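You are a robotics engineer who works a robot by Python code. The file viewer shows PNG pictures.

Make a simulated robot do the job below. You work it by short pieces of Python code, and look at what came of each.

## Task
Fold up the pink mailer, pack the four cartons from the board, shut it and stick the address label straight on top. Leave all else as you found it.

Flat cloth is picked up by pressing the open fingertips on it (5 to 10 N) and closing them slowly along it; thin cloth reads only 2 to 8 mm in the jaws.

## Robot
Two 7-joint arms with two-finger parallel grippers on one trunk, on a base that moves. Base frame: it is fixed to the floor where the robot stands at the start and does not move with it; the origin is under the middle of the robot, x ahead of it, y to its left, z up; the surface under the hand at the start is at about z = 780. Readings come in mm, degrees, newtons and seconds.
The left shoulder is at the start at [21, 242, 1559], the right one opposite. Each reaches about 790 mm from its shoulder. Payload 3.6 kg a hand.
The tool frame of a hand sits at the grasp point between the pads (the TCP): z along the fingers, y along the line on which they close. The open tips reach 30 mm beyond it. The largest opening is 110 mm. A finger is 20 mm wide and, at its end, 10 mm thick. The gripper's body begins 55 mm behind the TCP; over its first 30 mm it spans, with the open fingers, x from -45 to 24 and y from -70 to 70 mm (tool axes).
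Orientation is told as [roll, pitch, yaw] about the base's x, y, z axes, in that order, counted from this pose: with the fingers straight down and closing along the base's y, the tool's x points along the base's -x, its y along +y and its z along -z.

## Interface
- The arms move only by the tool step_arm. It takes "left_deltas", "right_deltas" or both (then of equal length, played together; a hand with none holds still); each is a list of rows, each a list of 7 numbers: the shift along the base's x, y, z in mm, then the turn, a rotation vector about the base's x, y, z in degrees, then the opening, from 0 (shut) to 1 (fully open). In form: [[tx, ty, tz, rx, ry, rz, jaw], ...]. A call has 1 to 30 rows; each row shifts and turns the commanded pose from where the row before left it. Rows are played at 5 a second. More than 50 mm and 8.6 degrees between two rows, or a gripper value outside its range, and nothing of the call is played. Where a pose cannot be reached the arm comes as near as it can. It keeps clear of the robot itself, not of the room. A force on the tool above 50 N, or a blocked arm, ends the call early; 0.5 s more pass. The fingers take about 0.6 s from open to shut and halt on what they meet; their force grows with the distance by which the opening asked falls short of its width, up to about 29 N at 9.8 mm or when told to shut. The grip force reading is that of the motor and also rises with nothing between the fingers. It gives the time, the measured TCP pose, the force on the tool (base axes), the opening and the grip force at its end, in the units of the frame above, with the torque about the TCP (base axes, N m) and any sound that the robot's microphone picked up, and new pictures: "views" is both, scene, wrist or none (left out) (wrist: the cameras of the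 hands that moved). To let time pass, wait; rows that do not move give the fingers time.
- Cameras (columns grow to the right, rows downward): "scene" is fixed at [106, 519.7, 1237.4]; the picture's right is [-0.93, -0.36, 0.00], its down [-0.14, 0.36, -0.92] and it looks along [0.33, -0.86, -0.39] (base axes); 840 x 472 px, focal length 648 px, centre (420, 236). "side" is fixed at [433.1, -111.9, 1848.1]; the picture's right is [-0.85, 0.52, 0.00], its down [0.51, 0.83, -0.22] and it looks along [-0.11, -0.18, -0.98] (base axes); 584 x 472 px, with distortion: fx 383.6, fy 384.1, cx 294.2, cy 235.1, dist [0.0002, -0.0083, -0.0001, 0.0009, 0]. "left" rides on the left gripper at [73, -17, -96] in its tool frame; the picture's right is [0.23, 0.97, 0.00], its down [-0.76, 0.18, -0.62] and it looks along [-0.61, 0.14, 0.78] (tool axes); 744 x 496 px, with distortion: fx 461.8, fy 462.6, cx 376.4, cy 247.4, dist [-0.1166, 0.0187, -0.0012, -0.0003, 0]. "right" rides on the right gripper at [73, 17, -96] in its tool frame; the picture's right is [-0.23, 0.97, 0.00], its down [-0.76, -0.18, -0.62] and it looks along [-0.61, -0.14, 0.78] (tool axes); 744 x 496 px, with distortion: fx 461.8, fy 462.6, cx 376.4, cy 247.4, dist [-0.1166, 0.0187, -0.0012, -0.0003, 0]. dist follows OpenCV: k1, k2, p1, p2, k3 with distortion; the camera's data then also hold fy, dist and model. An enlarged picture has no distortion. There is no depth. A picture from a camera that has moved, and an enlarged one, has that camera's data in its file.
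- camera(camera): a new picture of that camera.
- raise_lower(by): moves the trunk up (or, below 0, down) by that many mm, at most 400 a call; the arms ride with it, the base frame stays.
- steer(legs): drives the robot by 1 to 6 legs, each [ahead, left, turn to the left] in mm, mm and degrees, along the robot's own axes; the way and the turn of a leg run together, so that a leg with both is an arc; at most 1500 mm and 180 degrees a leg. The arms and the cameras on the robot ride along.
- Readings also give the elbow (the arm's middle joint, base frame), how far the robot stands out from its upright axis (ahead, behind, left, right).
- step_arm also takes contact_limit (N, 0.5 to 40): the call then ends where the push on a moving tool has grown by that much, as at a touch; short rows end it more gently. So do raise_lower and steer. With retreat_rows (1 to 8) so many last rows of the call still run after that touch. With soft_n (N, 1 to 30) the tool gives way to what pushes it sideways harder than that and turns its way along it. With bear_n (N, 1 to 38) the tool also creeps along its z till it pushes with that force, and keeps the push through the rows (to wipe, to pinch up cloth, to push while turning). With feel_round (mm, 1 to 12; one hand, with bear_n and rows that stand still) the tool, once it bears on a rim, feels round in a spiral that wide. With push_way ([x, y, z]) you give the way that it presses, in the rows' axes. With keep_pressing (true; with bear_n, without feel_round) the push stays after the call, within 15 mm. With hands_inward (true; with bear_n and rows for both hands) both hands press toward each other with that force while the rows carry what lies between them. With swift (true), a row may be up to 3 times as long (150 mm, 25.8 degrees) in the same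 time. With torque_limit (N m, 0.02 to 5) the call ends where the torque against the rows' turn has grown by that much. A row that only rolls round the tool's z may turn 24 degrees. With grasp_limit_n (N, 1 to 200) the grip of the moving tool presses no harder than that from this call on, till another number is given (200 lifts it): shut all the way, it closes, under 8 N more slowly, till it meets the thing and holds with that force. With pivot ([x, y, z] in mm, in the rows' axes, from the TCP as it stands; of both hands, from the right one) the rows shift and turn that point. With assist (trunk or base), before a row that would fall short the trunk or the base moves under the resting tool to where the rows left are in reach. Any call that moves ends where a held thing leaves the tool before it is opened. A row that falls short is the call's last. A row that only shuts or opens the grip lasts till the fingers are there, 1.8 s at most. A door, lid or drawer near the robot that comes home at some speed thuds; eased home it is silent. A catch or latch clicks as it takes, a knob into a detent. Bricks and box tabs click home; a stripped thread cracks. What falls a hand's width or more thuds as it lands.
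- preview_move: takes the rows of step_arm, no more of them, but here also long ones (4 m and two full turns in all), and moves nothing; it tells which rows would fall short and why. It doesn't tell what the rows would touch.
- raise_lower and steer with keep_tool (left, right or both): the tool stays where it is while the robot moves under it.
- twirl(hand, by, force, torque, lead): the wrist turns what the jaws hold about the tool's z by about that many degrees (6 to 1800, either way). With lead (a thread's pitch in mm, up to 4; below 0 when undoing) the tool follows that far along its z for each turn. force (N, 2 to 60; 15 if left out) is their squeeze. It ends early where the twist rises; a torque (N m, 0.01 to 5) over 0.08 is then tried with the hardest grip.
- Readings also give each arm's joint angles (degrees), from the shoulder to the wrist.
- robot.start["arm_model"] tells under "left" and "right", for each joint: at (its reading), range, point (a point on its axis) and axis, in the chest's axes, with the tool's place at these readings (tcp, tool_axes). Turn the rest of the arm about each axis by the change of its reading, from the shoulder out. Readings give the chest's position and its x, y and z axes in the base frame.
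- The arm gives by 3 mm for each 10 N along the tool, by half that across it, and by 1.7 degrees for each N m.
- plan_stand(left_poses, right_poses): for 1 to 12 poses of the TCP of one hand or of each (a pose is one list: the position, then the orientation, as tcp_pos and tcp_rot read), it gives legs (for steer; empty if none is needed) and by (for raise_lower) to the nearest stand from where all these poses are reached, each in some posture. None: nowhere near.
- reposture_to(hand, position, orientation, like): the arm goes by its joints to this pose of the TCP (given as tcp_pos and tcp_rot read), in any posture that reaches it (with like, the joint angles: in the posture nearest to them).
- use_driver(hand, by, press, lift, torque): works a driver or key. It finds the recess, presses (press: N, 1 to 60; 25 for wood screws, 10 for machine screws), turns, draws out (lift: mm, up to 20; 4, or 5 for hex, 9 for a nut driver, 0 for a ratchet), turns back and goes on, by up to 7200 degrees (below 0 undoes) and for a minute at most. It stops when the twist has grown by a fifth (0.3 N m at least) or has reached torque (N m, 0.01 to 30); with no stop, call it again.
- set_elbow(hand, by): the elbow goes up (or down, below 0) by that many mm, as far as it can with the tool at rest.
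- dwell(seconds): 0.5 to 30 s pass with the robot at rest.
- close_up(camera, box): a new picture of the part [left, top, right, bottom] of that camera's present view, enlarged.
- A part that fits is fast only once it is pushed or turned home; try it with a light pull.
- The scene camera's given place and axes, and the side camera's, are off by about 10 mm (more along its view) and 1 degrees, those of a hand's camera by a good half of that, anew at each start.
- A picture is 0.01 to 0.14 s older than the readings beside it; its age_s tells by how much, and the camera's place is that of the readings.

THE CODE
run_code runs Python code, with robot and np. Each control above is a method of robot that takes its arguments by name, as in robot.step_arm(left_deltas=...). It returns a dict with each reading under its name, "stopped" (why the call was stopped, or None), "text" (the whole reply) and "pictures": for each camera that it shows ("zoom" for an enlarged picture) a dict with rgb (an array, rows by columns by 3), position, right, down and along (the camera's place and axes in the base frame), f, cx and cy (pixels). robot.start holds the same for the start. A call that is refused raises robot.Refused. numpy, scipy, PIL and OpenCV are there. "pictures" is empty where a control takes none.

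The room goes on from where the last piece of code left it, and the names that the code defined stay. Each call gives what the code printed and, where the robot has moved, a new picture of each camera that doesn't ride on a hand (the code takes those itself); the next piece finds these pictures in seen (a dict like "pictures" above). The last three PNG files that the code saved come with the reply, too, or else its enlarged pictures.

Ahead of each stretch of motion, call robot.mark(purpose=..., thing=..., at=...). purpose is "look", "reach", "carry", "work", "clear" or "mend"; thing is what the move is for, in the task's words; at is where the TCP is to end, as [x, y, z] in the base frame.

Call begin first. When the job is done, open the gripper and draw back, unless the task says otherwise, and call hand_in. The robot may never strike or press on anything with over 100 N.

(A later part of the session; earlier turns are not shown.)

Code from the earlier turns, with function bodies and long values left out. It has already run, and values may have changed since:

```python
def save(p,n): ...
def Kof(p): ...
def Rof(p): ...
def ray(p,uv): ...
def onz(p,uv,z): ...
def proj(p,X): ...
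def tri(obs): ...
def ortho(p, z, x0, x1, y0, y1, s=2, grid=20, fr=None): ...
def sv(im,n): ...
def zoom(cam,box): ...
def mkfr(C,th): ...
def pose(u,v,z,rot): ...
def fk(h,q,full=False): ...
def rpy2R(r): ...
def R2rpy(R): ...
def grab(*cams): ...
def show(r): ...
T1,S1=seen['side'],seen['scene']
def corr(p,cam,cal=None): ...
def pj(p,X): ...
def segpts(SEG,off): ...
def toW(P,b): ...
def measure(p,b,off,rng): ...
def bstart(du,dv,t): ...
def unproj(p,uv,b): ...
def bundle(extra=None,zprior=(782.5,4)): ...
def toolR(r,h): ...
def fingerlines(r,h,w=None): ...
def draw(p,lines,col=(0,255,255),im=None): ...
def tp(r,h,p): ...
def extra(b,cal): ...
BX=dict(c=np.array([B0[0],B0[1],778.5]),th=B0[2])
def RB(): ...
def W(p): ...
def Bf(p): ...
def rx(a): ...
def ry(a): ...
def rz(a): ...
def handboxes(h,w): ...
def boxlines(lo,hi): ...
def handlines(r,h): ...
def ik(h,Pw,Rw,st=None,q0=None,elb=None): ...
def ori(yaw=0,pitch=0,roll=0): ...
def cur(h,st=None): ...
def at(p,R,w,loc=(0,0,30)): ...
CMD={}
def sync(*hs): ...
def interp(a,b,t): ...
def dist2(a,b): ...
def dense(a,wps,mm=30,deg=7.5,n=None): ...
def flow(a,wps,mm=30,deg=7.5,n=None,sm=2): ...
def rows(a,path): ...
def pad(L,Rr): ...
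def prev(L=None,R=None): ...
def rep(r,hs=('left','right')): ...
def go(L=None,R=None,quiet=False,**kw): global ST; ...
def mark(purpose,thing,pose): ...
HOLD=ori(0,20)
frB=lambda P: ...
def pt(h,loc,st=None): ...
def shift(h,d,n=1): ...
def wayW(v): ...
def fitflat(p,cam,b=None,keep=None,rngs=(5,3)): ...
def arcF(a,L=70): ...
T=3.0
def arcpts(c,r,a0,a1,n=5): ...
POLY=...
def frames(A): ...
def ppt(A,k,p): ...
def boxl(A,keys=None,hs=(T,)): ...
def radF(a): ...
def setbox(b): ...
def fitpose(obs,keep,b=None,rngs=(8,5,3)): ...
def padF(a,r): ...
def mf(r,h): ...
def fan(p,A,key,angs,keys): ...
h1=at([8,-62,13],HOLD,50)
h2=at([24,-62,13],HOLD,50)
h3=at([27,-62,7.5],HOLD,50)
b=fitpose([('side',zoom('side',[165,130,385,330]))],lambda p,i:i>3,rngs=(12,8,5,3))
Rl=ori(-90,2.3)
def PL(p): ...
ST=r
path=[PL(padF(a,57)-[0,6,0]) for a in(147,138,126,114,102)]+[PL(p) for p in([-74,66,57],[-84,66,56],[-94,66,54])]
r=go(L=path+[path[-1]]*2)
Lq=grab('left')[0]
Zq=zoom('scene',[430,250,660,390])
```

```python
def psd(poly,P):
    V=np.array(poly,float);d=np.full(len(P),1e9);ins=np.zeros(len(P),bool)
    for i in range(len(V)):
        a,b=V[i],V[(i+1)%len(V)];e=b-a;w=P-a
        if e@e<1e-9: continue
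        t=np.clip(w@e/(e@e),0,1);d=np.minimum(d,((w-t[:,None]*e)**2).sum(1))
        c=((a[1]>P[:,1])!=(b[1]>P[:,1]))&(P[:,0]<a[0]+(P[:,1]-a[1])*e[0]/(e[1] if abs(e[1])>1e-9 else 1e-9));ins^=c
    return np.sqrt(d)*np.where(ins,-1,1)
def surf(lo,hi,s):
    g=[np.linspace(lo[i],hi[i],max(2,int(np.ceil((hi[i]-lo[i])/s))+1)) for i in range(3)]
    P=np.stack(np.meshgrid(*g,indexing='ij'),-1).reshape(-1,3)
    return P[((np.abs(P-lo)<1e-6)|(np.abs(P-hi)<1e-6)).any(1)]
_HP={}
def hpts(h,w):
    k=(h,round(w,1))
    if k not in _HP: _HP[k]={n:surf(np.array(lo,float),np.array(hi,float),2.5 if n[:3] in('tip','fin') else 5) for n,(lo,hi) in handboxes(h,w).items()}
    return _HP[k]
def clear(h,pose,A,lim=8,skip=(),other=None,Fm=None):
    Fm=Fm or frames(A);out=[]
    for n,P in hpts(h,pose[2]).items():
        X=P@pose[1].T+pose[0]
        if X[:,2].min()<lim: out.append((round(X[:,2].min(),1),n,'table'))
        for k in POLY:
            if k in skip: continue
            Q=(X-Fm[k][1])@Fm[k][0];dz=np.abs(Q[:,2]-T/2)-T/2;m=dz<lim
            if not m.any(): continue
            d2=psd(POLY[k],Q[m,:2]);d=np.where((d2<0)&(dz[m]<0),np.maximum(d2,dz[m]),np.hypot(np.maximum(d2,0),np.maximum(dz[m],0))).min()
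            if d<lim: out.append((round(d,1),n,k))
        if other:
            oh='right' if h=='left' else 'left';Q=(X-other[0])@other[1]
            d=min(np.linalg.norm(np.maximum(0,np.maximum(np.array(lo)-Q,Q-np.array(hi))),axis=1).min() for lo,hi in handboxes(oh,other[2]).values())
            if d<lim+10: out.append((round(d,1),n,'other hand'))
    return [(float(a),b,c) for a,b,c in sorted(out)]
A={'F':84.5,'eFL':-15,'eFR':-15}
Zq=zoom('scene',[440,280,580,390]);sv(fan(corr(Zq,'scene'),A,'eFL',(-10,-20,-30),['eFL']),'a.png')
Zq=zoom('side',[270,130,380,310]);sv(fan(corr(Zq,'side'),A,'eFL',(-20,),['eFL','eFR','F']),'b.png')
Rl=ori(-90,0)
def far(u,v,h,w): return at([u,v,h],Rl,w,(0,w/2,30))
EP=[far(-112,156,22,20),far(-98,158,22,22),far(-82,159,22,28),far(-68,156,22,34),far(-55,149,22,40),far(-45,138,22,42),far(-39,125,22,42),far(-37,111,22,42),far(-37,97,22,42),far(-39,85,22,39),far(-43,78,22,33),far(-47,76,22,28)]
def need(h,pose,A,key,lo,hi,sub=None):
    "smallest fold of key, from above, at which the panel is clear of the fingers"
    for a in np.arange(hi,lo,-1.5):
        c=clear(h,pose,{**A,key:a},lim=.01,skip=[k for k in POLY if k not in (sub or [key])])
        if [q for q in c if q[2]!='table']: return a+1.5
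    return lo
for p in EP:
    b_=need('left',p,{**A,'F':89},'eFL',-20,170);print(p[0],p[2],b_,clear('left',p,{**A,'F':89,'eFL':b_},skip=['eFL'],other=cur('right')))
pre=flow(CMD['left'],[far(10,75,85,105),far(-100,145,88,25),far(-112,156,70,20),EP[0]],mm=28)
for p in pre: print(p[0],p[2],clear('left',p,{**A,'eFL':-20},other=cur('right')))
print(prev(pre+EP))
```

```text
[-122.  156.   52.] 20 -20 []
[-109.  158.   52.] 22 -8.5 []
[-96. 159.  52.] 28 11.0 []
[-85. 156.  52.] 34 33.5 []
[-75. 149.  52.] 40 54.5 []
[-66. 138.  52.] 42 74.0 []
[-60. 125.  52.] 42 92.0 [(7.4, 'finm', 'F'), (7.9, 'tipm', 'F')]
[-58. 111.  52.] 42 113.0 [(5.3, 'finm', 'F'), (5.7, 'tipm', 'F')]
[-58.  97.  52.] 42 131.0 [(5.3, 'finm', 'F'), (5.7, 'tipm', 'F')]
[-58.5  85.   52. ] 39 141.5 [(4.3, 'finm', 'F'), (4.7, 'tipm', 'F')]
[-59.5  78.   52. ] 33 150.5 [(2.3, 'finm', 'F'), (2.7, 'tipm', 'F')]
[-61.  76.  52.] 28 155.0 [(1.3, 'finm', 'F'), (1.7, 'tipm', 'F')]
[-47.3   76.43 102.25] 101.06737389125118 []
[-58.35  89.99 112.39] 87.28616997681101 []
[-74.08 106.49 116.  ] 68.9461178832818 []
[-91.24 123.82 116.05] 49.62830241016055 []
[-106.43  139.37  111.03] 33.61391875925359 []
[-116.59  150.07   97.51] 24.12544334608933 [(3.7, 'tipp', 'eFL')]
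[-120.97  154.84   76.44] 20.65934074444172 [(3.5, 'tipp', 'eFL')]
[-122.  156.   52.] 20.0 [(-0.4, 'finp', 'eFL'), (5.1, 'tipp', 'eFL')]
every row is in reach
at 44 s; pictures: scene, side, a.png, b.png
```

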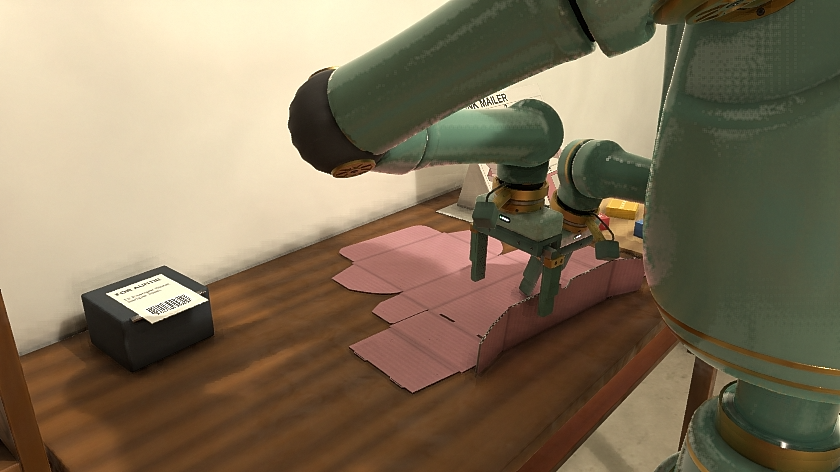

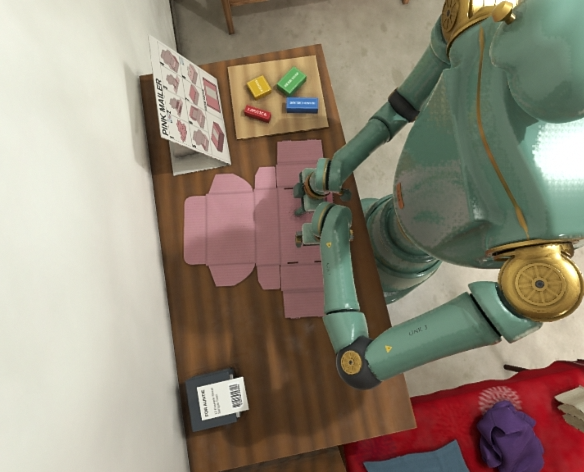

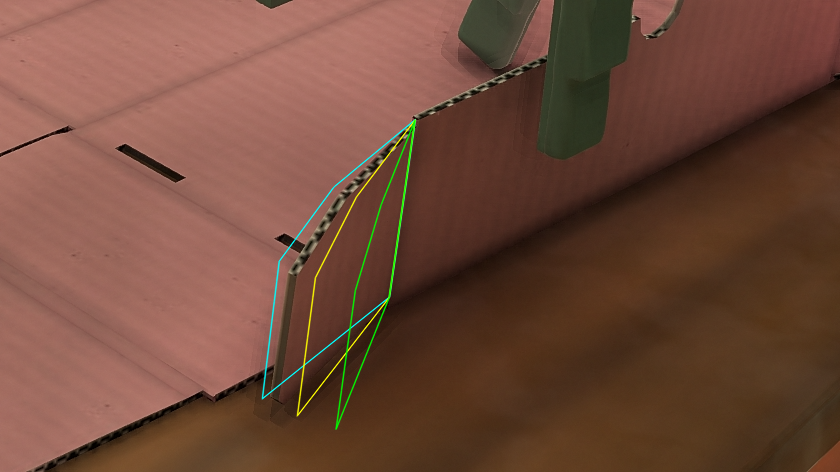

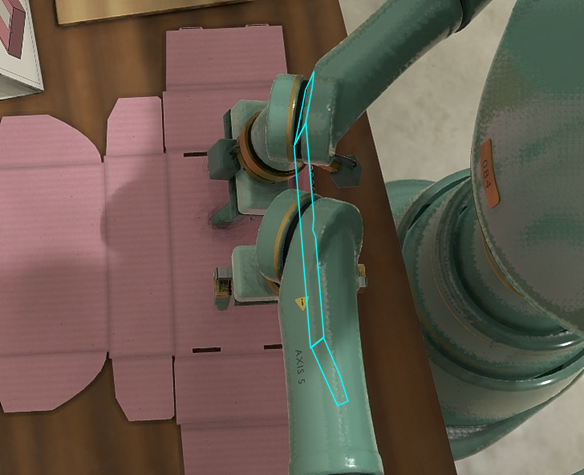

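```python
CMD['left']=(CMD['left'][0]+[2,1,.5],CMD['left'][1],110.)
EP[0]=far(-116,156,22,20);EP[1]=far(-100,158,22,22)
pre=flow(CMD['left'],[far(10,75,87,105),far(-104,145,90,25),far(-117,156,72,20),EP[0]],mm=30)
mark('reach','left front ear',EP[0]);go(L=pre,quiet=True);print(ST['stopped'])
if not ST['stopped']:
    mark('work','left front ear',EP[-1]);r=go(L=EP[1:]+[EP[-1]]*3);print(mf(r,'left'))
    Lq=grab('left')[0];sv(fan(corr(Lq,'left'),{'F':89},'eFL',(155,),['F','eFL']),'b.png')
    Zq=zoom('scene',[430,250,630,370]);sv(fan(corr(Zq,'scene'),{'F':89},'eFL',(155,),['F','eFL']),'c.png')
```

```text
None
t 48.2 stopped: stopped in row 9 (right hand): the force on the tool passed its limit at 60 N (the readings are from after the stop); the commanded pose is now the measured one
  left tcp [-54.36 121.33  51.7 ] tip [-54.43 121.9   21.71] z [-0.    0.02 -1.  ] w 38.8 grip 0.0 F [-1.2 -0.3  0.1] cmd-meas [ -6.64 -45.33   0.3 ] q [61.1, 33.4, -101.2, 112.6, 78.7, -91.8, 24.9]
  right tcp [ 14.38 -68.47  36.  ] tip [ 25.13 -68.38   7.99] z [ 0.36  0.   -0.93] w 47.6 grip 0.1 F [-0.15  0.49 -0.1 ] cmd-meas [-4.45  5.04 -0.31] q [7.9, 6.0, -39.6, 104.1, 26.0, -105.0, 74.3]
  > left joints allow a turn about the tool's z of: [200.0, -150.0]
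  > stops so far: 1, the hardest at 60 N
  > stopped in row 9 (right hand): the force on the tool passed its limit at 60 N (the readings are from after the stop); the commanded pose is now the measured one
[-1.2 -0.3  0.1]
at 48 s; hardest force stop 60 N; pictures: scene, side, b.png, c.png
```

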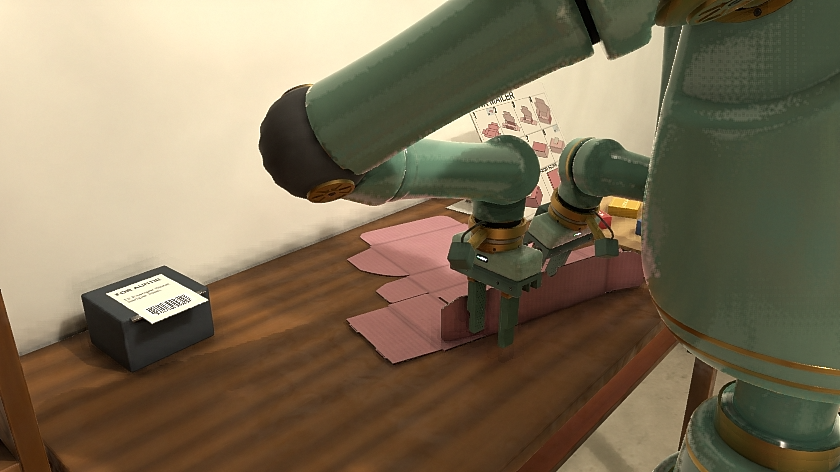

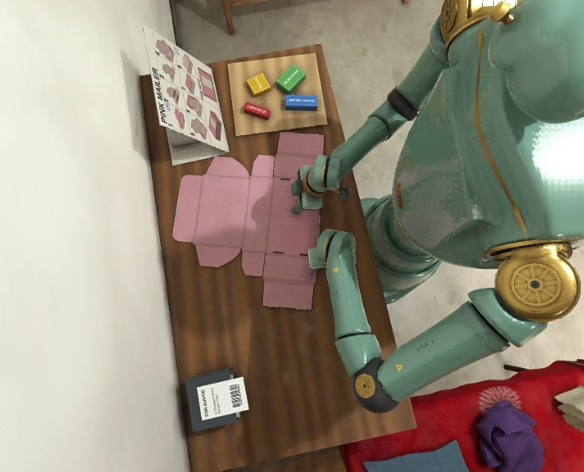

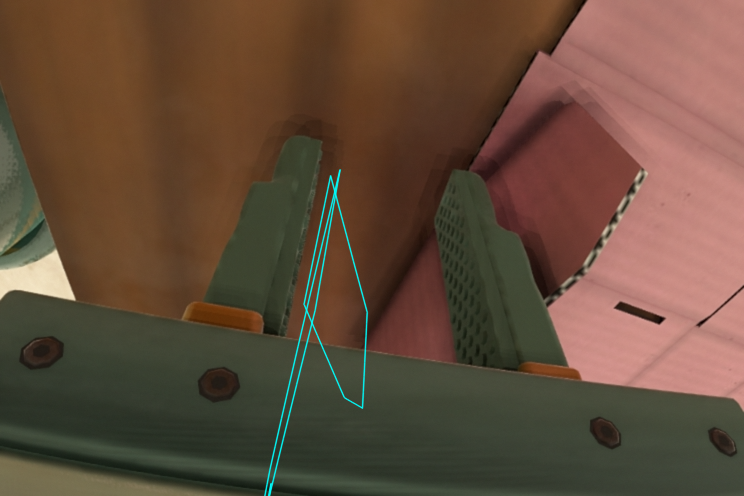

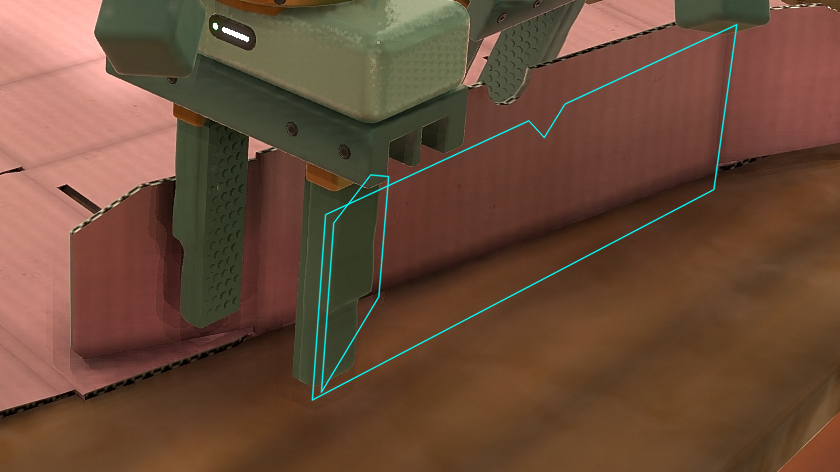

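```python
Tn=corr(zoom('side',[130,15,385,330]),'side');Told=corr(T1,'side')
sv(np.hstack([ortho(Told,3,-200,480,-600,290,.9,50,frB),ortho(Tn,3,-200,480,-600,290,.9,50,frB)]),'a.png')
Zq=zoom('scene',[400,270,540,370]);save(Zq,'b.png')
Zq=zoom('scene',[420,80,680,260]);save(Zq,'c.png')
```

```text
at 48 s; pictures: a.png, b.png, c.png
```

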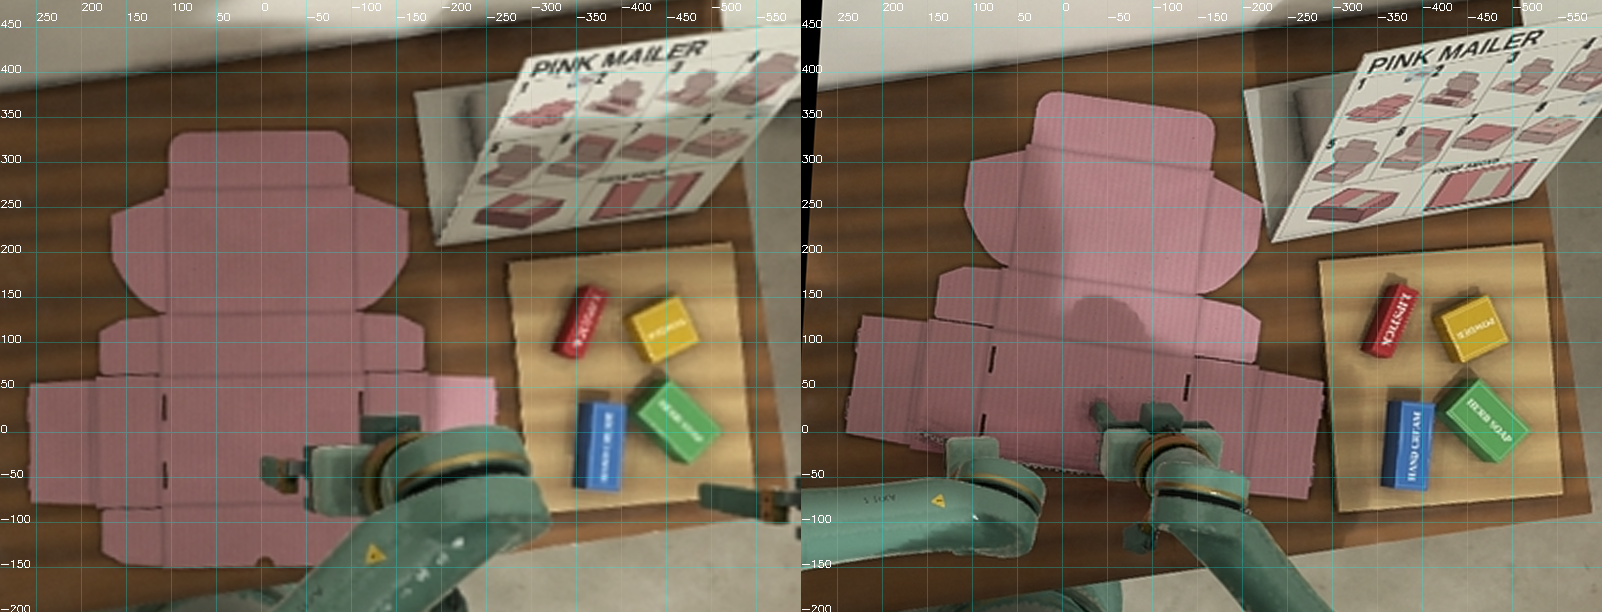

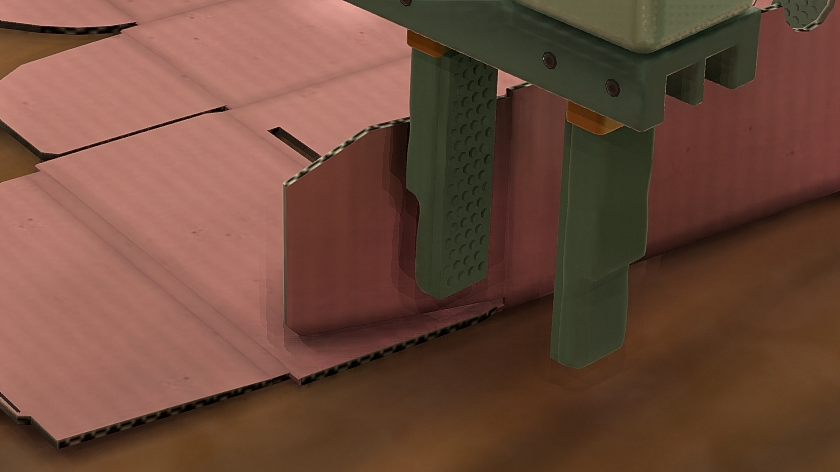

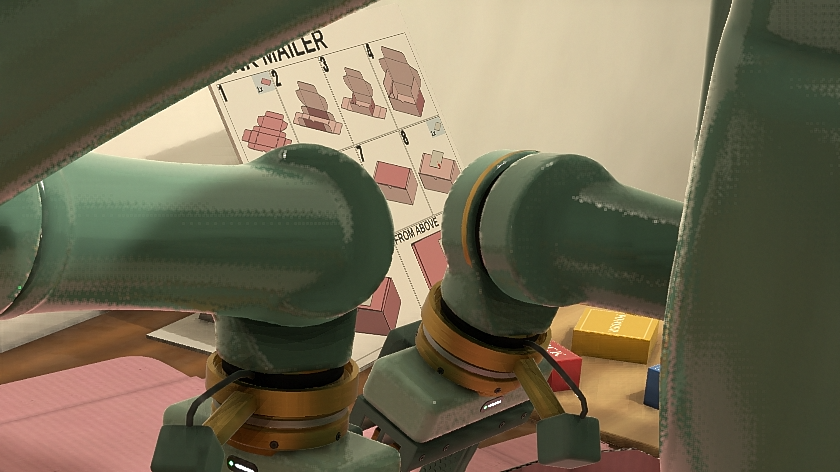

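```python
HOME=(BX['c'].copy(),BX['th'])
c=W([35,-27,0]);b=np.array([c[0],c[1],BX['th']-8,782.2])
b=fitpose([('side',zoom('side',[150,115,385,330]))],lambda p,i:i>3,b=b,rngs=(14,8,5,3));setbox(b)
sync('left','right');CMD['left']=(*CMD['left'][:2],38.8);CMD['right']=(*CMD['right'][:2],47.6)
rep(ST);print(Bf(HOME[0]),HOME[1]-BX['th'])
Zq=zoom('scene',[400,250,660,390]);sv(fan(corr(Zq,'scene'),{'eFL':20,'eFR':-13},'F',(85,92),['F','eFL','eFR','oL']),'b.png')
Lq=grab('left')[0];sv(fan(corr(Lq,'left'),{'eFL':20},'F',(85,92),['F','eFL','oL']),'c.png')
```

```text
fit [ 286.59 -362.19  -36.31  782.2 ] [206] 0.15
t 48.2 stopped: stopped in row 9 (right hand): the force on the tool passed its limit at 60 N (the readings are from after the stop); the commanded pose is now the measured one
  left tcp [-101.54  133.11   51.7 ] tip [-101.7   133.67   21.71] z [-0.01  0.02 -1.  ] w 38.8 grip 0.0 F [-1.14 -0.47  0.1 ] cmd-meas [0. 0. 0.] q [61.1, 33.4, -101.2, 112.6, 78.7, -91.8, 24.9]
  right tcp [ -6.43 -44.94  36.  ] tip [  4.2  -43.32   7.99] z [ 0.35  0.05 -0.93] w 47.6 grip 0.1 F [-0.22  0.46 -0.1 ] cmd-meas [0. 0. 0.] q [7.9, 6.0, -39.6, 104.1, 26.0, -105.0, 74.3]
  > left joints allow a turn about the tool's z of: [200.0, -150.0]
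  > stops so far: 1, the hardest at 60 N
  > stopped in row 9 (right hand): the force on the tool passed its limit at 60 N (the readings are from after the stop); the commanded pose is now the measured one
[-30.43  20.78   0.  ] 8.203230126755951
at 48 s; pictures: b.png, c.png
```

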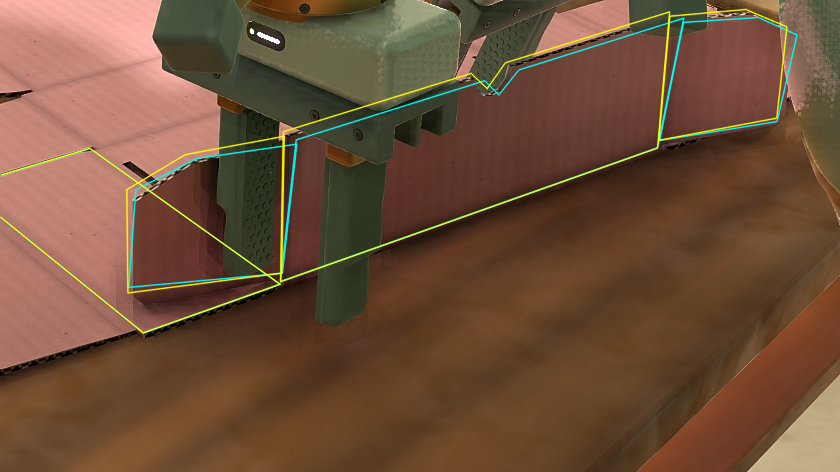

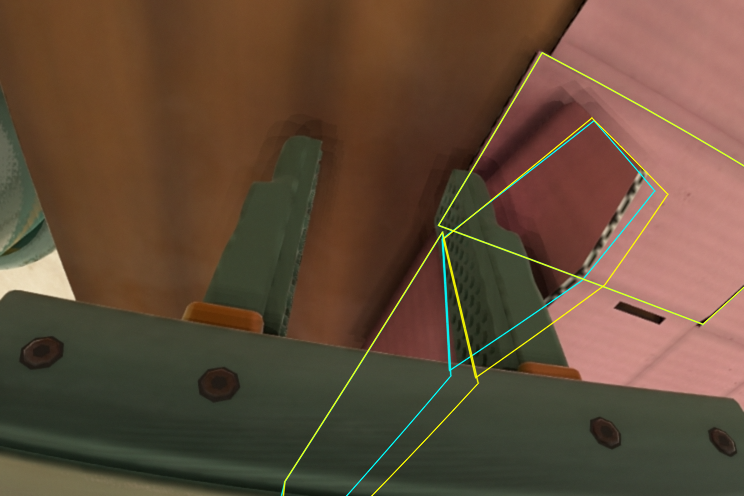

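```python
TGT=np.array([265.4+15*np.sin(np.radians(27)),-324.3+15*np.cos(np.radians(27)),-27.0])
def inT(pose):
    "pose given in the target frame -> present box frame"
    Rt=rz(TGT[2]);return (Bf(Rt@pose[0]+[TGT[0],TGT[1],779.3]),RB().T@Rt@pose[1],pose[2])
def near(p,R,w=110): return at(p,R,w,(0,-w/2,30))
c=CMD['left'];l1=(c[0]+[-22,4,12],c[1],c[2]);l2=(c[0]+[-30,14,68],c[1],c[2]);l3=inT(near([-102,170,88],ori(-90,10)))
pl=flow(c,[l1,l2,l3],mm=20,sm=1)
pr=flow(CMD['right'],[at([0,-44,13],HOLD,55),at([-20,-48,13],HOLD,90),at([-20,-48,7.5],HOLD,90)],n=len(pl),sm=0)
A={'F':88,'eFL':13,'eFR':-13}
for p,q in zip(pl,pr): print(clear('left',p,A,lim=5),clear('right',q,A,lim=5))
print(prev(pl,pr))
```

```text
[] [(2.6, 'tipm', 'floor'), (2.8, 'tipp', 'floor')]
[] [(4.0, 'tipm', 'floor'), (4.1, 'tipp', 'floor')]
[] []
[] []
[] []
[] []
[] [(1.1, 'tipm', 'floor'), (1.1, 'tipp', 'floor'), (4.1, 'tipm', 'table'), (4.1, 'tipp', 'table')]
every row is in reach
at 48 s; pictures: scene, side
```

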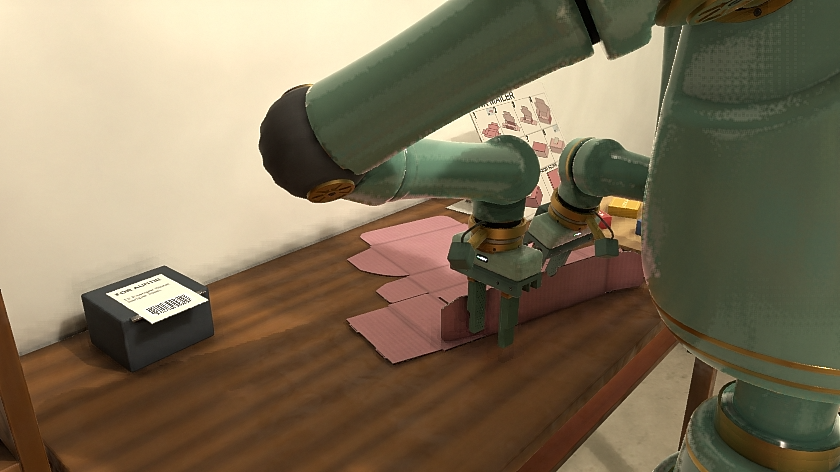

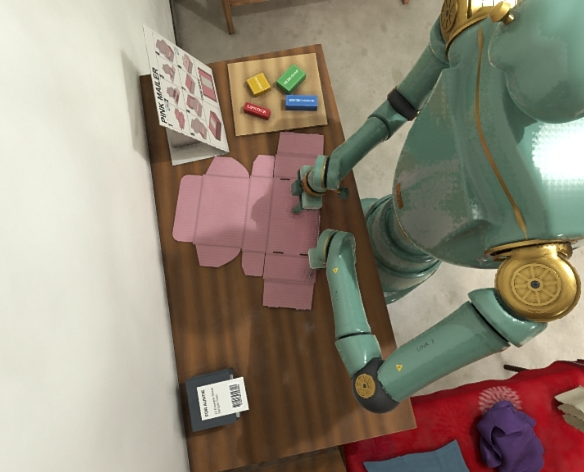

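```python
mark('mend','pink mailer',pr[-1]);go(pl,pr+[pr[-1]])
if not ST['stopped']:
    r=go(R=[CMD['right']]*3,bear_n=14,push_way=[0,0,-1],quiet=True)
    c=CMD['right'];tgt=inT(c);path=dense(c,[tgt],n=7)
    mark('mend','pink mailer',tgt);r=go(R=path+[tgt]*2,bear_n=14,push_way=[0,0,-1],keep_pressing=True)
    b=fitpose([('side',zoom('side',[150,115,385,330]))],lambda p,i:i>3,b=np.r_[TGT,782.2],rngs=(14,8,5,3));setbox(b);rep(ST)
```

```text
t 51.1 stopped: None
  left tcp [-124.38  191.53  126.7 ] tip [-119.35  192.45   97.14] z [ 0.17  0.03 -0.99] w 109.8 grip 0.2 F [-0.16  0.38  0.8 ] cmd-meas [2.57 0.42 0.39] q [66.3, 50.0, -101.4, 134.6, 72.5, -96.9, 29.7]
  right tcp [-30.6  -46.33  35.8 ] tip [-20.39 -46.45   7.59] z [ 0.34 -0.   -0.94] w 89.6 grip 0.0 F [-0.12  0.16  0.7 ] cmd-meas [ 0.34 -1.67 -0.11] q [3.1, 2.2, -38.1, 105.9, 21.0, -109.1, 81.4]
  > left joints allow a turn about the tool's z of: [220.0, -150.0]
  > right joints allow a turn about the tool's z of: [20.0, -330.0]
  > stops so far: 1, the hardest at 60 N
t 54.0 stopped: None
  left tcp [-124.48  191.33  126.6 ] tip [-119.45  192.25   97.04] z [ 0.17  0.03 -0.99] w 109.8 grip 0.1 F [ 0.66  0.11 -0.6 ] cmd-meas [2.68 0.62 0.49] q [66.2, 50.0, -101.4, 134.5, 72.5, -96.9, 29.7]
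  right tcp [-62.42 -19.58  35.  ] tip [-52.   -17.91   6.92] z [ 0.35  0.06 -0.94] w 89.3 grip 0.1 F [ 4.71 -2.87 11.7 ] cmd-meas [-1.62  0.1   0.69] q [1.7, 2.8, -44.2, 107.3, 19.5, -106.9, 77.2]
  > left_mean force: [-0.29, -0.08, 0.15]
  > right_mean force: [1.11, -5.77, 14.16]
  > right_still pressing with: 14
  > right joints allow a turn about the tool's z of: [20.0, -330.0]
  > stops so far: 1, the hardest at 60 N
fit [ 276.87 -328.42  -32.71  782.2 ] [210] 0.15
t 54.0 stopped: None
  left tcp [-85.78 175.62 126.6 ] tip [-80.7  176.22  97.04] z [ 0.17  0.02 -0.99] w 109.8 grip 0.1 F [ 0.67  0.07 -0.6 ] cmd-meas [2.71 0.45 0.49] q [66.2, 50.0, -101.4, 134.5, 72.5, -96.9, 29.7]
  right tcp [-37.1  -38.78  35.  ] tip [-26.6  -37.76   6.92] z [ 0.35  0.03 -0.94] w 89.3 grip 0.1 F [ 4.52 -3.16 11.7 ] cmd-meas [-1.61  0.2   0.69] q [1.7, 2.8, -44.2, 107.3, 19.5, -106.9, 77.2]
  > left_mean force: [-0.29, -0.08, 0.15]
  > right_mean force: [1.11, -5.77, 14.16]
  > right_still pressing with: 14
  > right joints allow a turn about the tool's z of: [20.0, -330.0]
  > stops so far: 1, the hardest at 60 N
at 54 s; pictures: scene, side, 138_zoom.png
```

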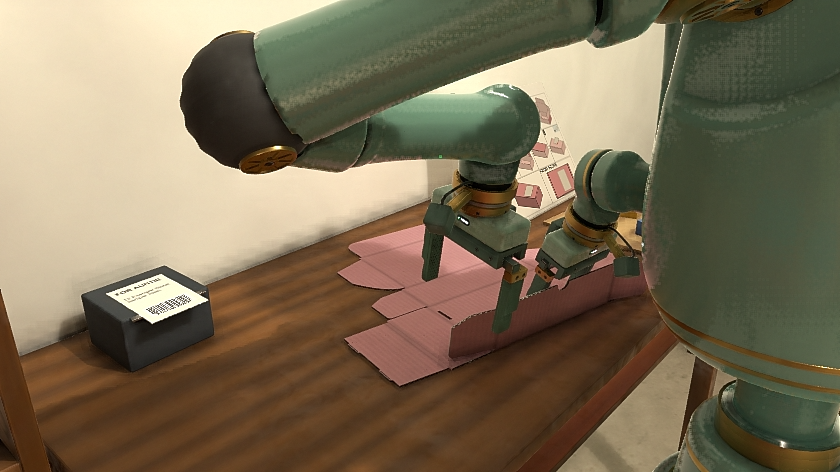

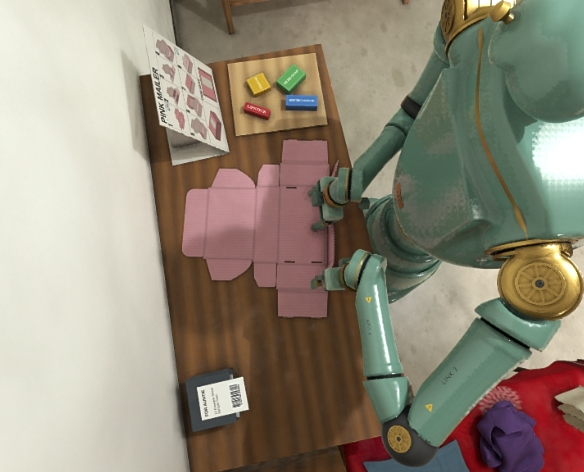

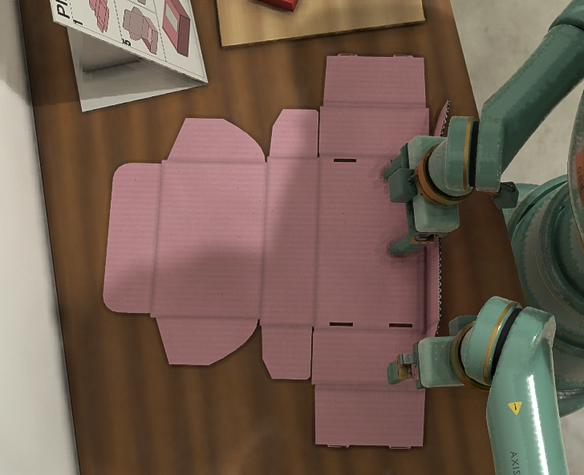

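```python
mark('work','hold down the floor of the pink mailer',CMD['right'])
r=go(R=[CMD['right']]*4,bear_n=30,push_way=[0,0,-1],keep_pressing=True)
Zq=zoom('scene',[420,280,600,390]);sv(fan(corr(Zq,'scene'),{'F':86},'eFL',(-10,0,10),['F','eFL']),'b.png')
Lq=grab('left')[0];sv(fan(corr(Lq,'left'),{'F':86},'eFL',(-10,0,10),['F','eFL','oL']),'c.png')
def earpose(beta,Fa,hh,pitch,lean,r=50):
    A_={'F':Fa,'eFL':beta};R=ori(-90,pitch,-lean)
    # point on the ear's outer face at height hh
    ps=np.linspace(60,120,200);Q=ppt(A_,'eFL',np.c_[-ps,np.full(200,112.8+r),np.zeros(200)]);P=Q[np.argmin(abs(Q[:,2]-hh))]
    return at(P,R,110,(-10,-55 if beta<=90 else -65,30))
EP=[earpose(*a) for a in[(-22,85,9,10,0),(-10,85,9,10,0),(5,86,9,10,0),(20,87,10,10,2),(35,87,11,9,4),(50,87,13,8,7),(65,87,15,7,10),(80,86,17,6,12),(90,85,19,5,14),(100,84,20,4,15),(115,82,21,3,16),(130,80,21,2,17),(143,79,21,1,18),(154,78,21,0,18)]]
for p,b_,Fa in zip(EP,(-22,-10,5,20,35,50,65,80,90,100,115,130,143,154),(85,85,86,87,87,87,87,86,85,84,82,80,79,78)):
    print(p[0],b_,clear('left',p,{'F':Fa,'eFL':b_},other=cur('right'),lim=5))
pre=flow(CMD['left'],[(EP[0][0]+[0,0,70],EP[0][1],110),EP[0]],mm=25,sm=1)
for p in pre: print(clear('left',p,{'F':85,'eFL':-8},lim=6))
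print(prev(pre+EP))
```

```text
t 55.0 stopped: None
  left tcp [-87.37 176.62 126.8 ] tip [-82.29 177.22  97.24] z [ 0.17  0.02 -0.99] w 109.8 grip 0.1 F [-1.    0.07  0.1 ] cmd-meas [ 4.3  -0.54  0.29] q [66.2, 50.0, -101.4, 134.5, 72.4, -96.8, 29.7]
  right tcp [-37.24 -38.75  34.7 ] tip [-26.59 -37.67   6.67] z [ 0.35  0.04 -0.93] w 89.3 grip 0.1 F [ 2.08 -4.72 30.1 ] cmd-meas [-1.47  0.17  0.99] q [1.7, 2.9, -44.2, 107.1, 19.2, -106.5, 77.1]
  > left_mean force: [-0.22, -0.11, -0.21]
  > right_mean force: [-0.94, -5.17, 25.67]
  > right_still pressing with: 30
  > right joints allow a turn about the tool's z of: [20.0, -330.0]
  > stops so far: 1, the hardest at 60 N
[-42.89 168.6   48.01] -22 [(-1.5, 'finm', 'eFL'), (-1.5, 'tipm', 'eFL')]
[-32.89 171.78  47.97] -10 [(-1.5, 'tipm', 'eFL'), (-0.6, 'finm', 'eFL')]
[-19.7  172.74  48.17] 5 [(0.0, 'tipm', 'eFL'), (2.6, 'finm', 'eFL')]
[ -6.78 171.66  48.73] 20 [(-0.0, 'tipm', 'eFL'), (2.9, 'finm', 'eFL'), (4.6, 'tipm', 'oL')]
[  5.62 167.26  48.36] 35 [(0.0, 'tipm', 'eFL'), (2.7, 'finm', 'eFL'), (5.0, 'tipm', 'oL')]
[ 16.08 160.57  48.81] 50 [(-0.0, 'tipm', 'eFL'), (3.1, 'finm', 'eFL')]
[ 23.96 151.47  49.32] 65 [(0.0, 'tipm', 'eFL'), (3.9, 'finm', 'eFL')]
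[ 28.57 140.14  49.83] 80 [(-0.0, 'tipm', 'eFL'), (4.5, 'finm', 'eFL')]
[ 29.84 132.39  50.16] 90 [(-0.2, 'tipm', 'eFL'), (5.0, 'finm', 'eFL')]
[ 39.58 124.17  50.72] 100 [(-0.0, 'tipm', 'eFL'), (4.8, 'finm', 'eFL')]
[ 36.02 111.84  50.2 ] 115 [(0.0, 'tipm', 'eFL'), (4.4, 'finm', 'eFL')]
[ 29.36 100.8   48.86] 130 [(-0.0, 'tipm', 'eFL'), (4.1, 'finm', 'eFL')]
[21.56 92.9  47.46] 143 [(0.0, 'tipm', 'eFL'), (3.8, 'finm', 'eFL')]
[13.65 87.3  46.38] 154 [(-0.0, 'tipm', 'eFL'), (3.4, 'finm', 'eFL')]
[]
[]
[(5.8, 'tipm', 'eFL')]
[]
[]
every row is in reach
at 55 s; pictures: scene, side, b.png, c.png
```

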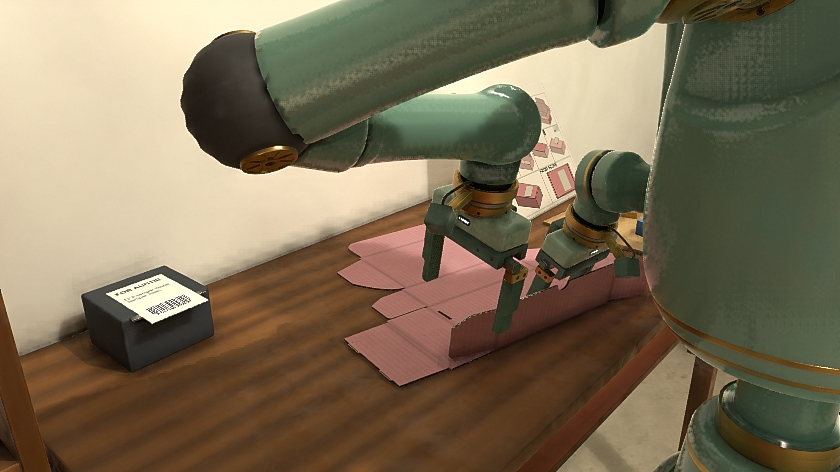

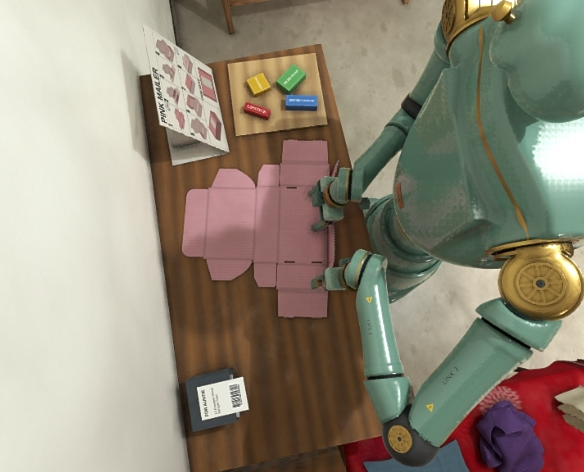

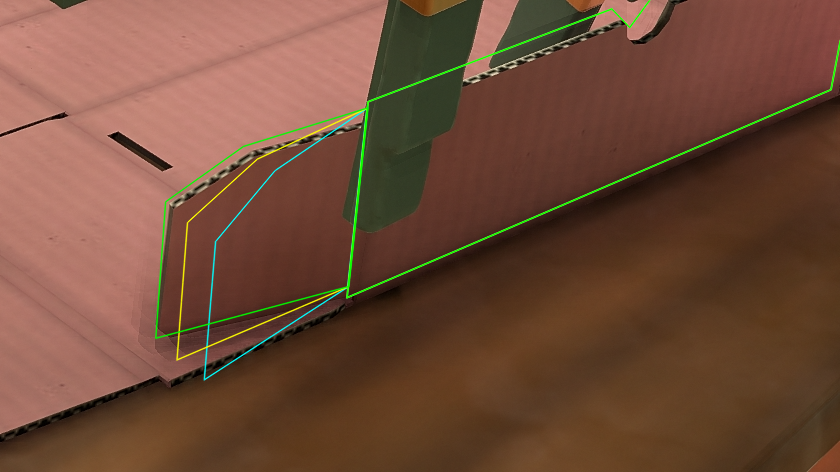

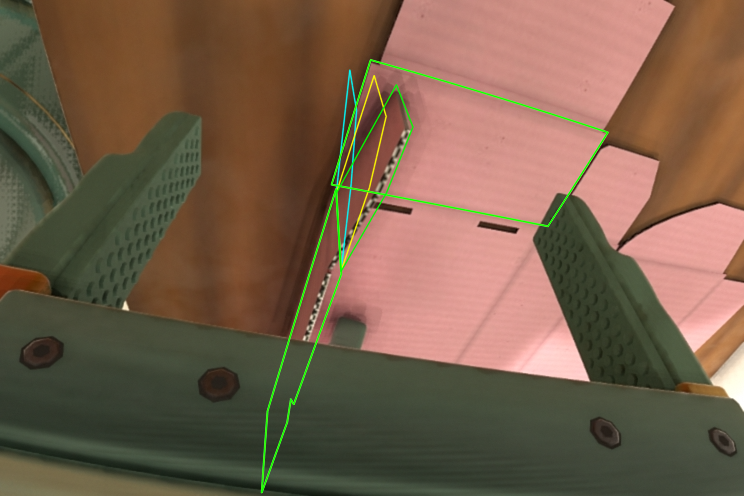

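```python
sync('left')
EP=[earpose(*a) for a in[(3,83,10,14,0),(20,85,11,14,2),(35,85,12,13,4),(50,85,14,11,7),(65,85,16,9,10),(80,84,18,7,12),(90,83,20,5,14),(100,82,21,4,15),(115,81,22,3,16),(130,80,22,2,17),(143,79,22,1,18),(154,78,22,0,18)]]
pre=flow(CMD['left'],[(EP[0][0]+[-8,0,65],EP[0][1],110),EP[0]],mm=25,sm=1)
for p in pre: print(clear('left',p,{'F':82,'eFL':13},lim=6))
mark('reach','left front ear',EP[0]);go(L=pre)
if not ST['stopped']:
    mark('work','left front ear',EP[5]);r=go(L=EP[1:6],contact_limit=5)
    Lq=grab('left')[0];sv(fan(corr(Lq,'left'),{'F':84},'eFL',(80,),['F','eFL']),'b.png')
    Zq=zoom('scene',[420,260,600,380]);sv(fan(corr(Zq,'scene'),{'F':84},'eFL',(80,),['F','eFL']),'c.png')
```

```text
[]
[]
[]
[]
[]
t 57.1 stopped: None
  left tcp [-23.72 172.45  51.6 ] tip [-16.41 172.36  22.5 ] z [ 0.24 -0.   -0.97] w 109.8 grip 0.0 F [0.25 0.16 0.6 ] cmd-meas [-1.07  0.36  0.69] q [59.7, 43.6, -100.3, 114.6, 59.2, -80.7, 12.2]
  right tcp [-37.24 -38.75  34.7 ] tip [-26.59 -37.67   6.67] z [ 0.35  0.04 -0.93] w 89.3 grip 0.1 F [ 1.47 -4.88 29.7 ] cmd-meas [-1.47  0.17  0.99] q [1.7, 2.9, -44.2, 107.1, 19.2, -106.5, 77.1]
  > right_still pressing with: 30
  > left joints allow a turn about the tool's z of: [210.0, -220.0]
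  > stops so far: 1, the hardest at 60 N
t 60.1 stopped: None
  left tcp [ 27.9 140.   52.3] tip [ 31.65 133.79  23.19] z [ 0.13 -0.21 -0.97] w 109.8 grip 0.0 F [0.93 0.59 0.6 ] cmd-meas [-0.44  0.33 -0.83] q [62.4, 38.7, -95.6, 100.2, 76.2, -66.1, -8.2]
  right tcp [-37.24 -38.75  34.7 ] tip [-26.59 -37.67   6.67] z [ 0.35  0.04 -0.93] w 89.3 grip 0.1 F [ 1.13 -5.1  30.3 ] cmd-meas [-1.47  0.17  0.99] q [1.7, 2.9, -44.2, 107.1, 19.2, -106.5, 77.1]
  > right_still pressing with: 30
  > left joints allow a turn about the tool's z of: [170.0, -180.0]
  > stops so far: 1, the hardest at 60 N
at 60 s; pictures: scene, side, b.png, c.png
```

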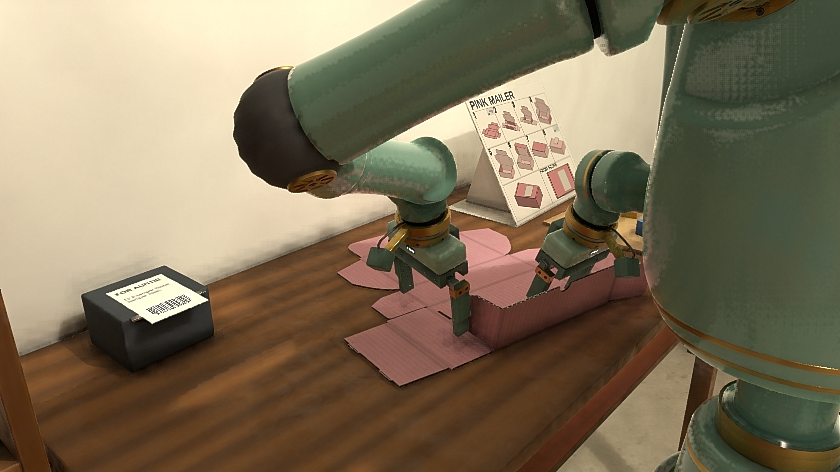

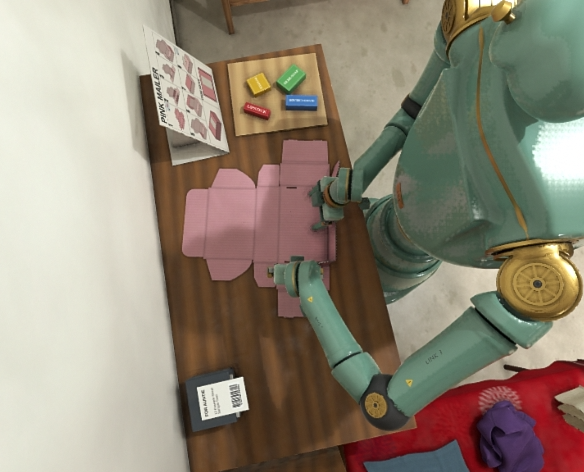

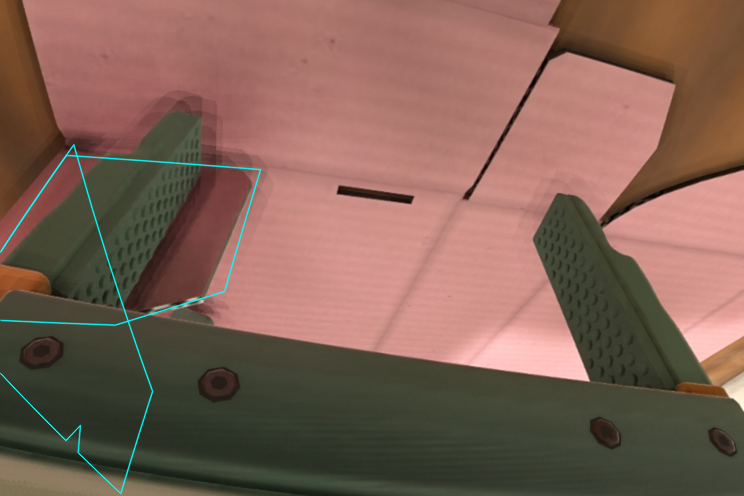

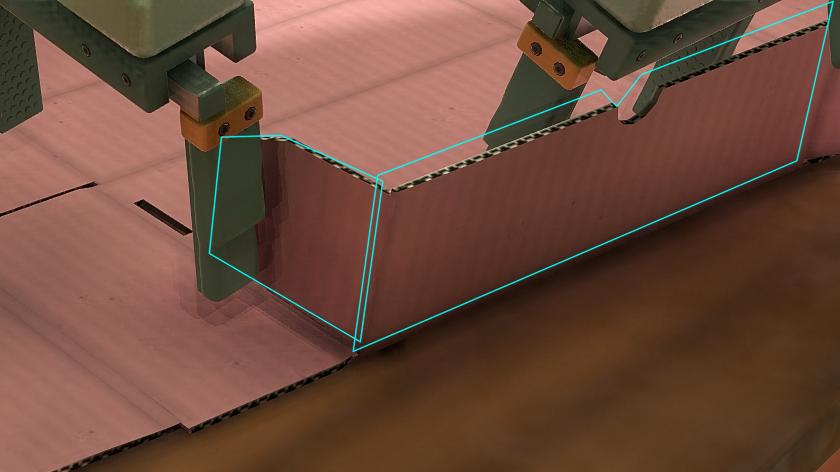

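```python
EP2=[earpose(*a) for a in[(90,80,22,5,14),(100,80,23,4,15),(115,78,24,3,16),(130,77,24,2,17),(143,76,24,1,18),(156,75,24,0,18)]]
mark('work','left front ear',EP2[-1]);r=go(L=EP2+[EP2[-1]]*2,contact_limit=5);print(mf(r,'left'))
Lq=grab('left')[0];sv(fan(corr(Lq,'left'),{'F':75},'eFL',(156,),['F','eFL']),'b.png')
Zq=zoom('scene',[420,260,600,380]);sv(fan(corr(Zq,'scene'),{'F':75},'eFL',(156,),['F','eFL']),'c.png')
```

```text
t 63.5 stopped: None
  left tcp [12.53 86.39 50.7 ] tip [12.65 77.17 22.15] z [ 0.   -0.31 -0.95] w 109.7 grip 0.2 F [ 0.85  1.26 -0.3 ] cmd-meas [-2.05  0.12 -1.39] q [62.3, 32.6, -96.0, 96.5, 85.2, -64.6, -11.6]
  right tcp [-37.3  -38.66  34.7 ] tip [-26.65 -37.58   6.67] z [ 0.35  0.04 -0.93] w 89.3 grip 0.0 F [ 1.16 -4.96 29.3 ] cmd-meas [-1.41  0.08  0.99] q [1.7, 2.9, -44.2, 107.1, 19.2, -106.5, 77.1]
  > left_mean force: [0.8, 0.45, -0.76]
  > right_mean force: [-1.25, -5.38, 28.72]
  > right_still pressing with: 30
  > left joints allow a turn about the tool's z of: [160.0, -180.0]
  > stops so far: 1, the hardest at 60 N
[ 0.43  0.81 -0.76]
at 64 s; pictures: scene, side, b.png, c.png
```

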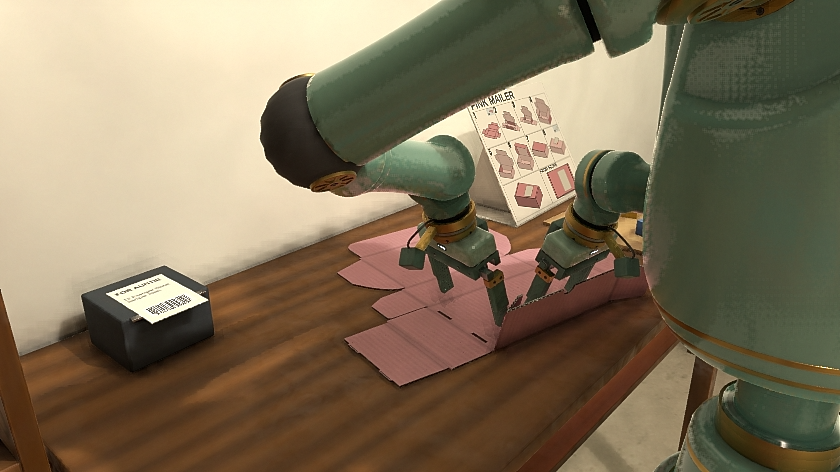

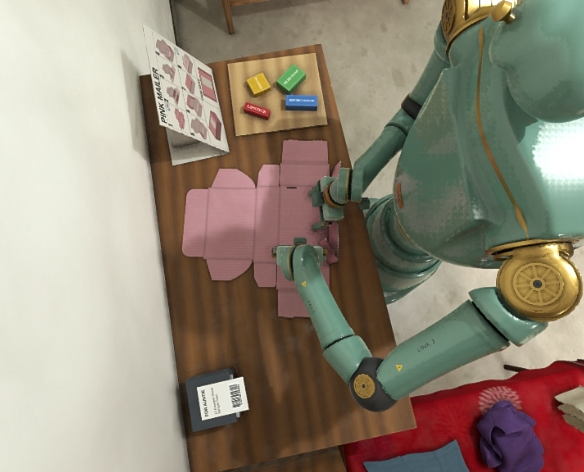

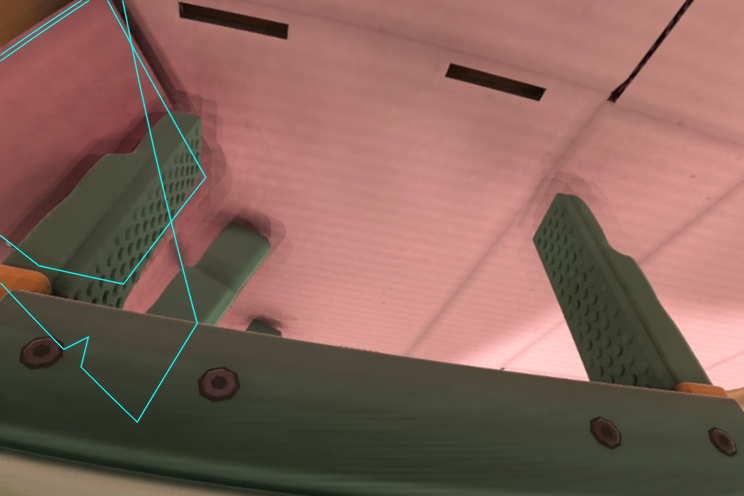

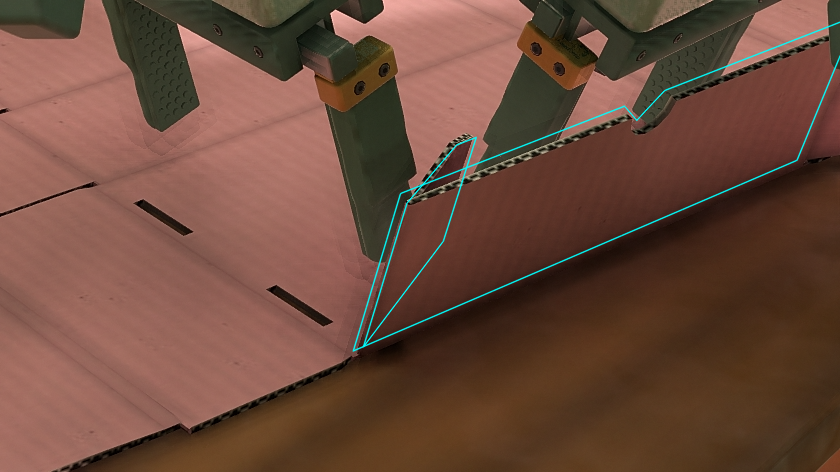

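```python
print(Bf(ST['chest position']))
for pit in(0,6,10,14,18):
    p=near([214,169,3],ori(-180,pit,-2.5));q,er,pts=ik('left',W(p[0]),RB()@p[1]);print(pit,q,round(er,1),pts[1],pts[3])
RW=ori(-180,12,-2.5)
w0=near([214,171,8],RW)
c=CMD['left'];path=flow(c,[(c[0]+[45,0,8],ori(-100,0,-14),110),near([110,135,45],ori(-140,6,-6)),near([205,172,28],ori(-176,11,-3)),w0],mm=30,sm=1)
for p in path: print(p[0],clear('left',p,{'F':82,'eFL':90},lim=5,other=cur('right')))
print(prev(path))
```

```text
[-336.6   -33.59  492.3 ]
0 [  68.29   -7.88  -90.96   11.17  103.92  -71.89 -145.87] 14.1 [-342.31  209.13  490.94] [-63.37 166.29 354.85]
6 [  67.01   -6.11  -85.75   15.4    94.83  -69.31 -143.33] 0.1 [-342.31  209.13  490.94] [-64.38 175.74 350.21]
10 [  67.      3.03  -91.02   34.71   90.11  -65.95 -131.17] 0.0 [-342.31  209.13  490.94] [-65.54 225.4  345.  ]
14 [  67.78    7.16  -95.65   43.81   85.68  -61.13 -124.28] 0.0 [-342.31  209.13  490.94] [-66.94 248.09 346.65]
18 [  69.07    9.88 -100.71   50.42   80.68  -56.05 -117.57] 0.0 [-342.31  209.13  490.94] [-67.25 263.35 351.03]
[37.86 86.71 54.37] [(1.1, 'finm', 'eFL')]
[60.33 87.55 59.21] [(4.4, 'finm', 'eFL')]
[77.5  89.08 63.78] []
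[92.77 90.86 68.27] []
[108.03  92.64  72.76] []
[123.3   94.42  77.25] []
[137.96  96.71  80.03] []
[151.23 100.17  78.91] []
[163.55 104.43  75.08] []
[175.68 108.84  70.76] []
[187.81 113.25  66.44] []
[198.87 116.48  57.59] []
[207.76 117.33  39.72] []
every row is in reach
at 64 s; pictures: scene, side
```

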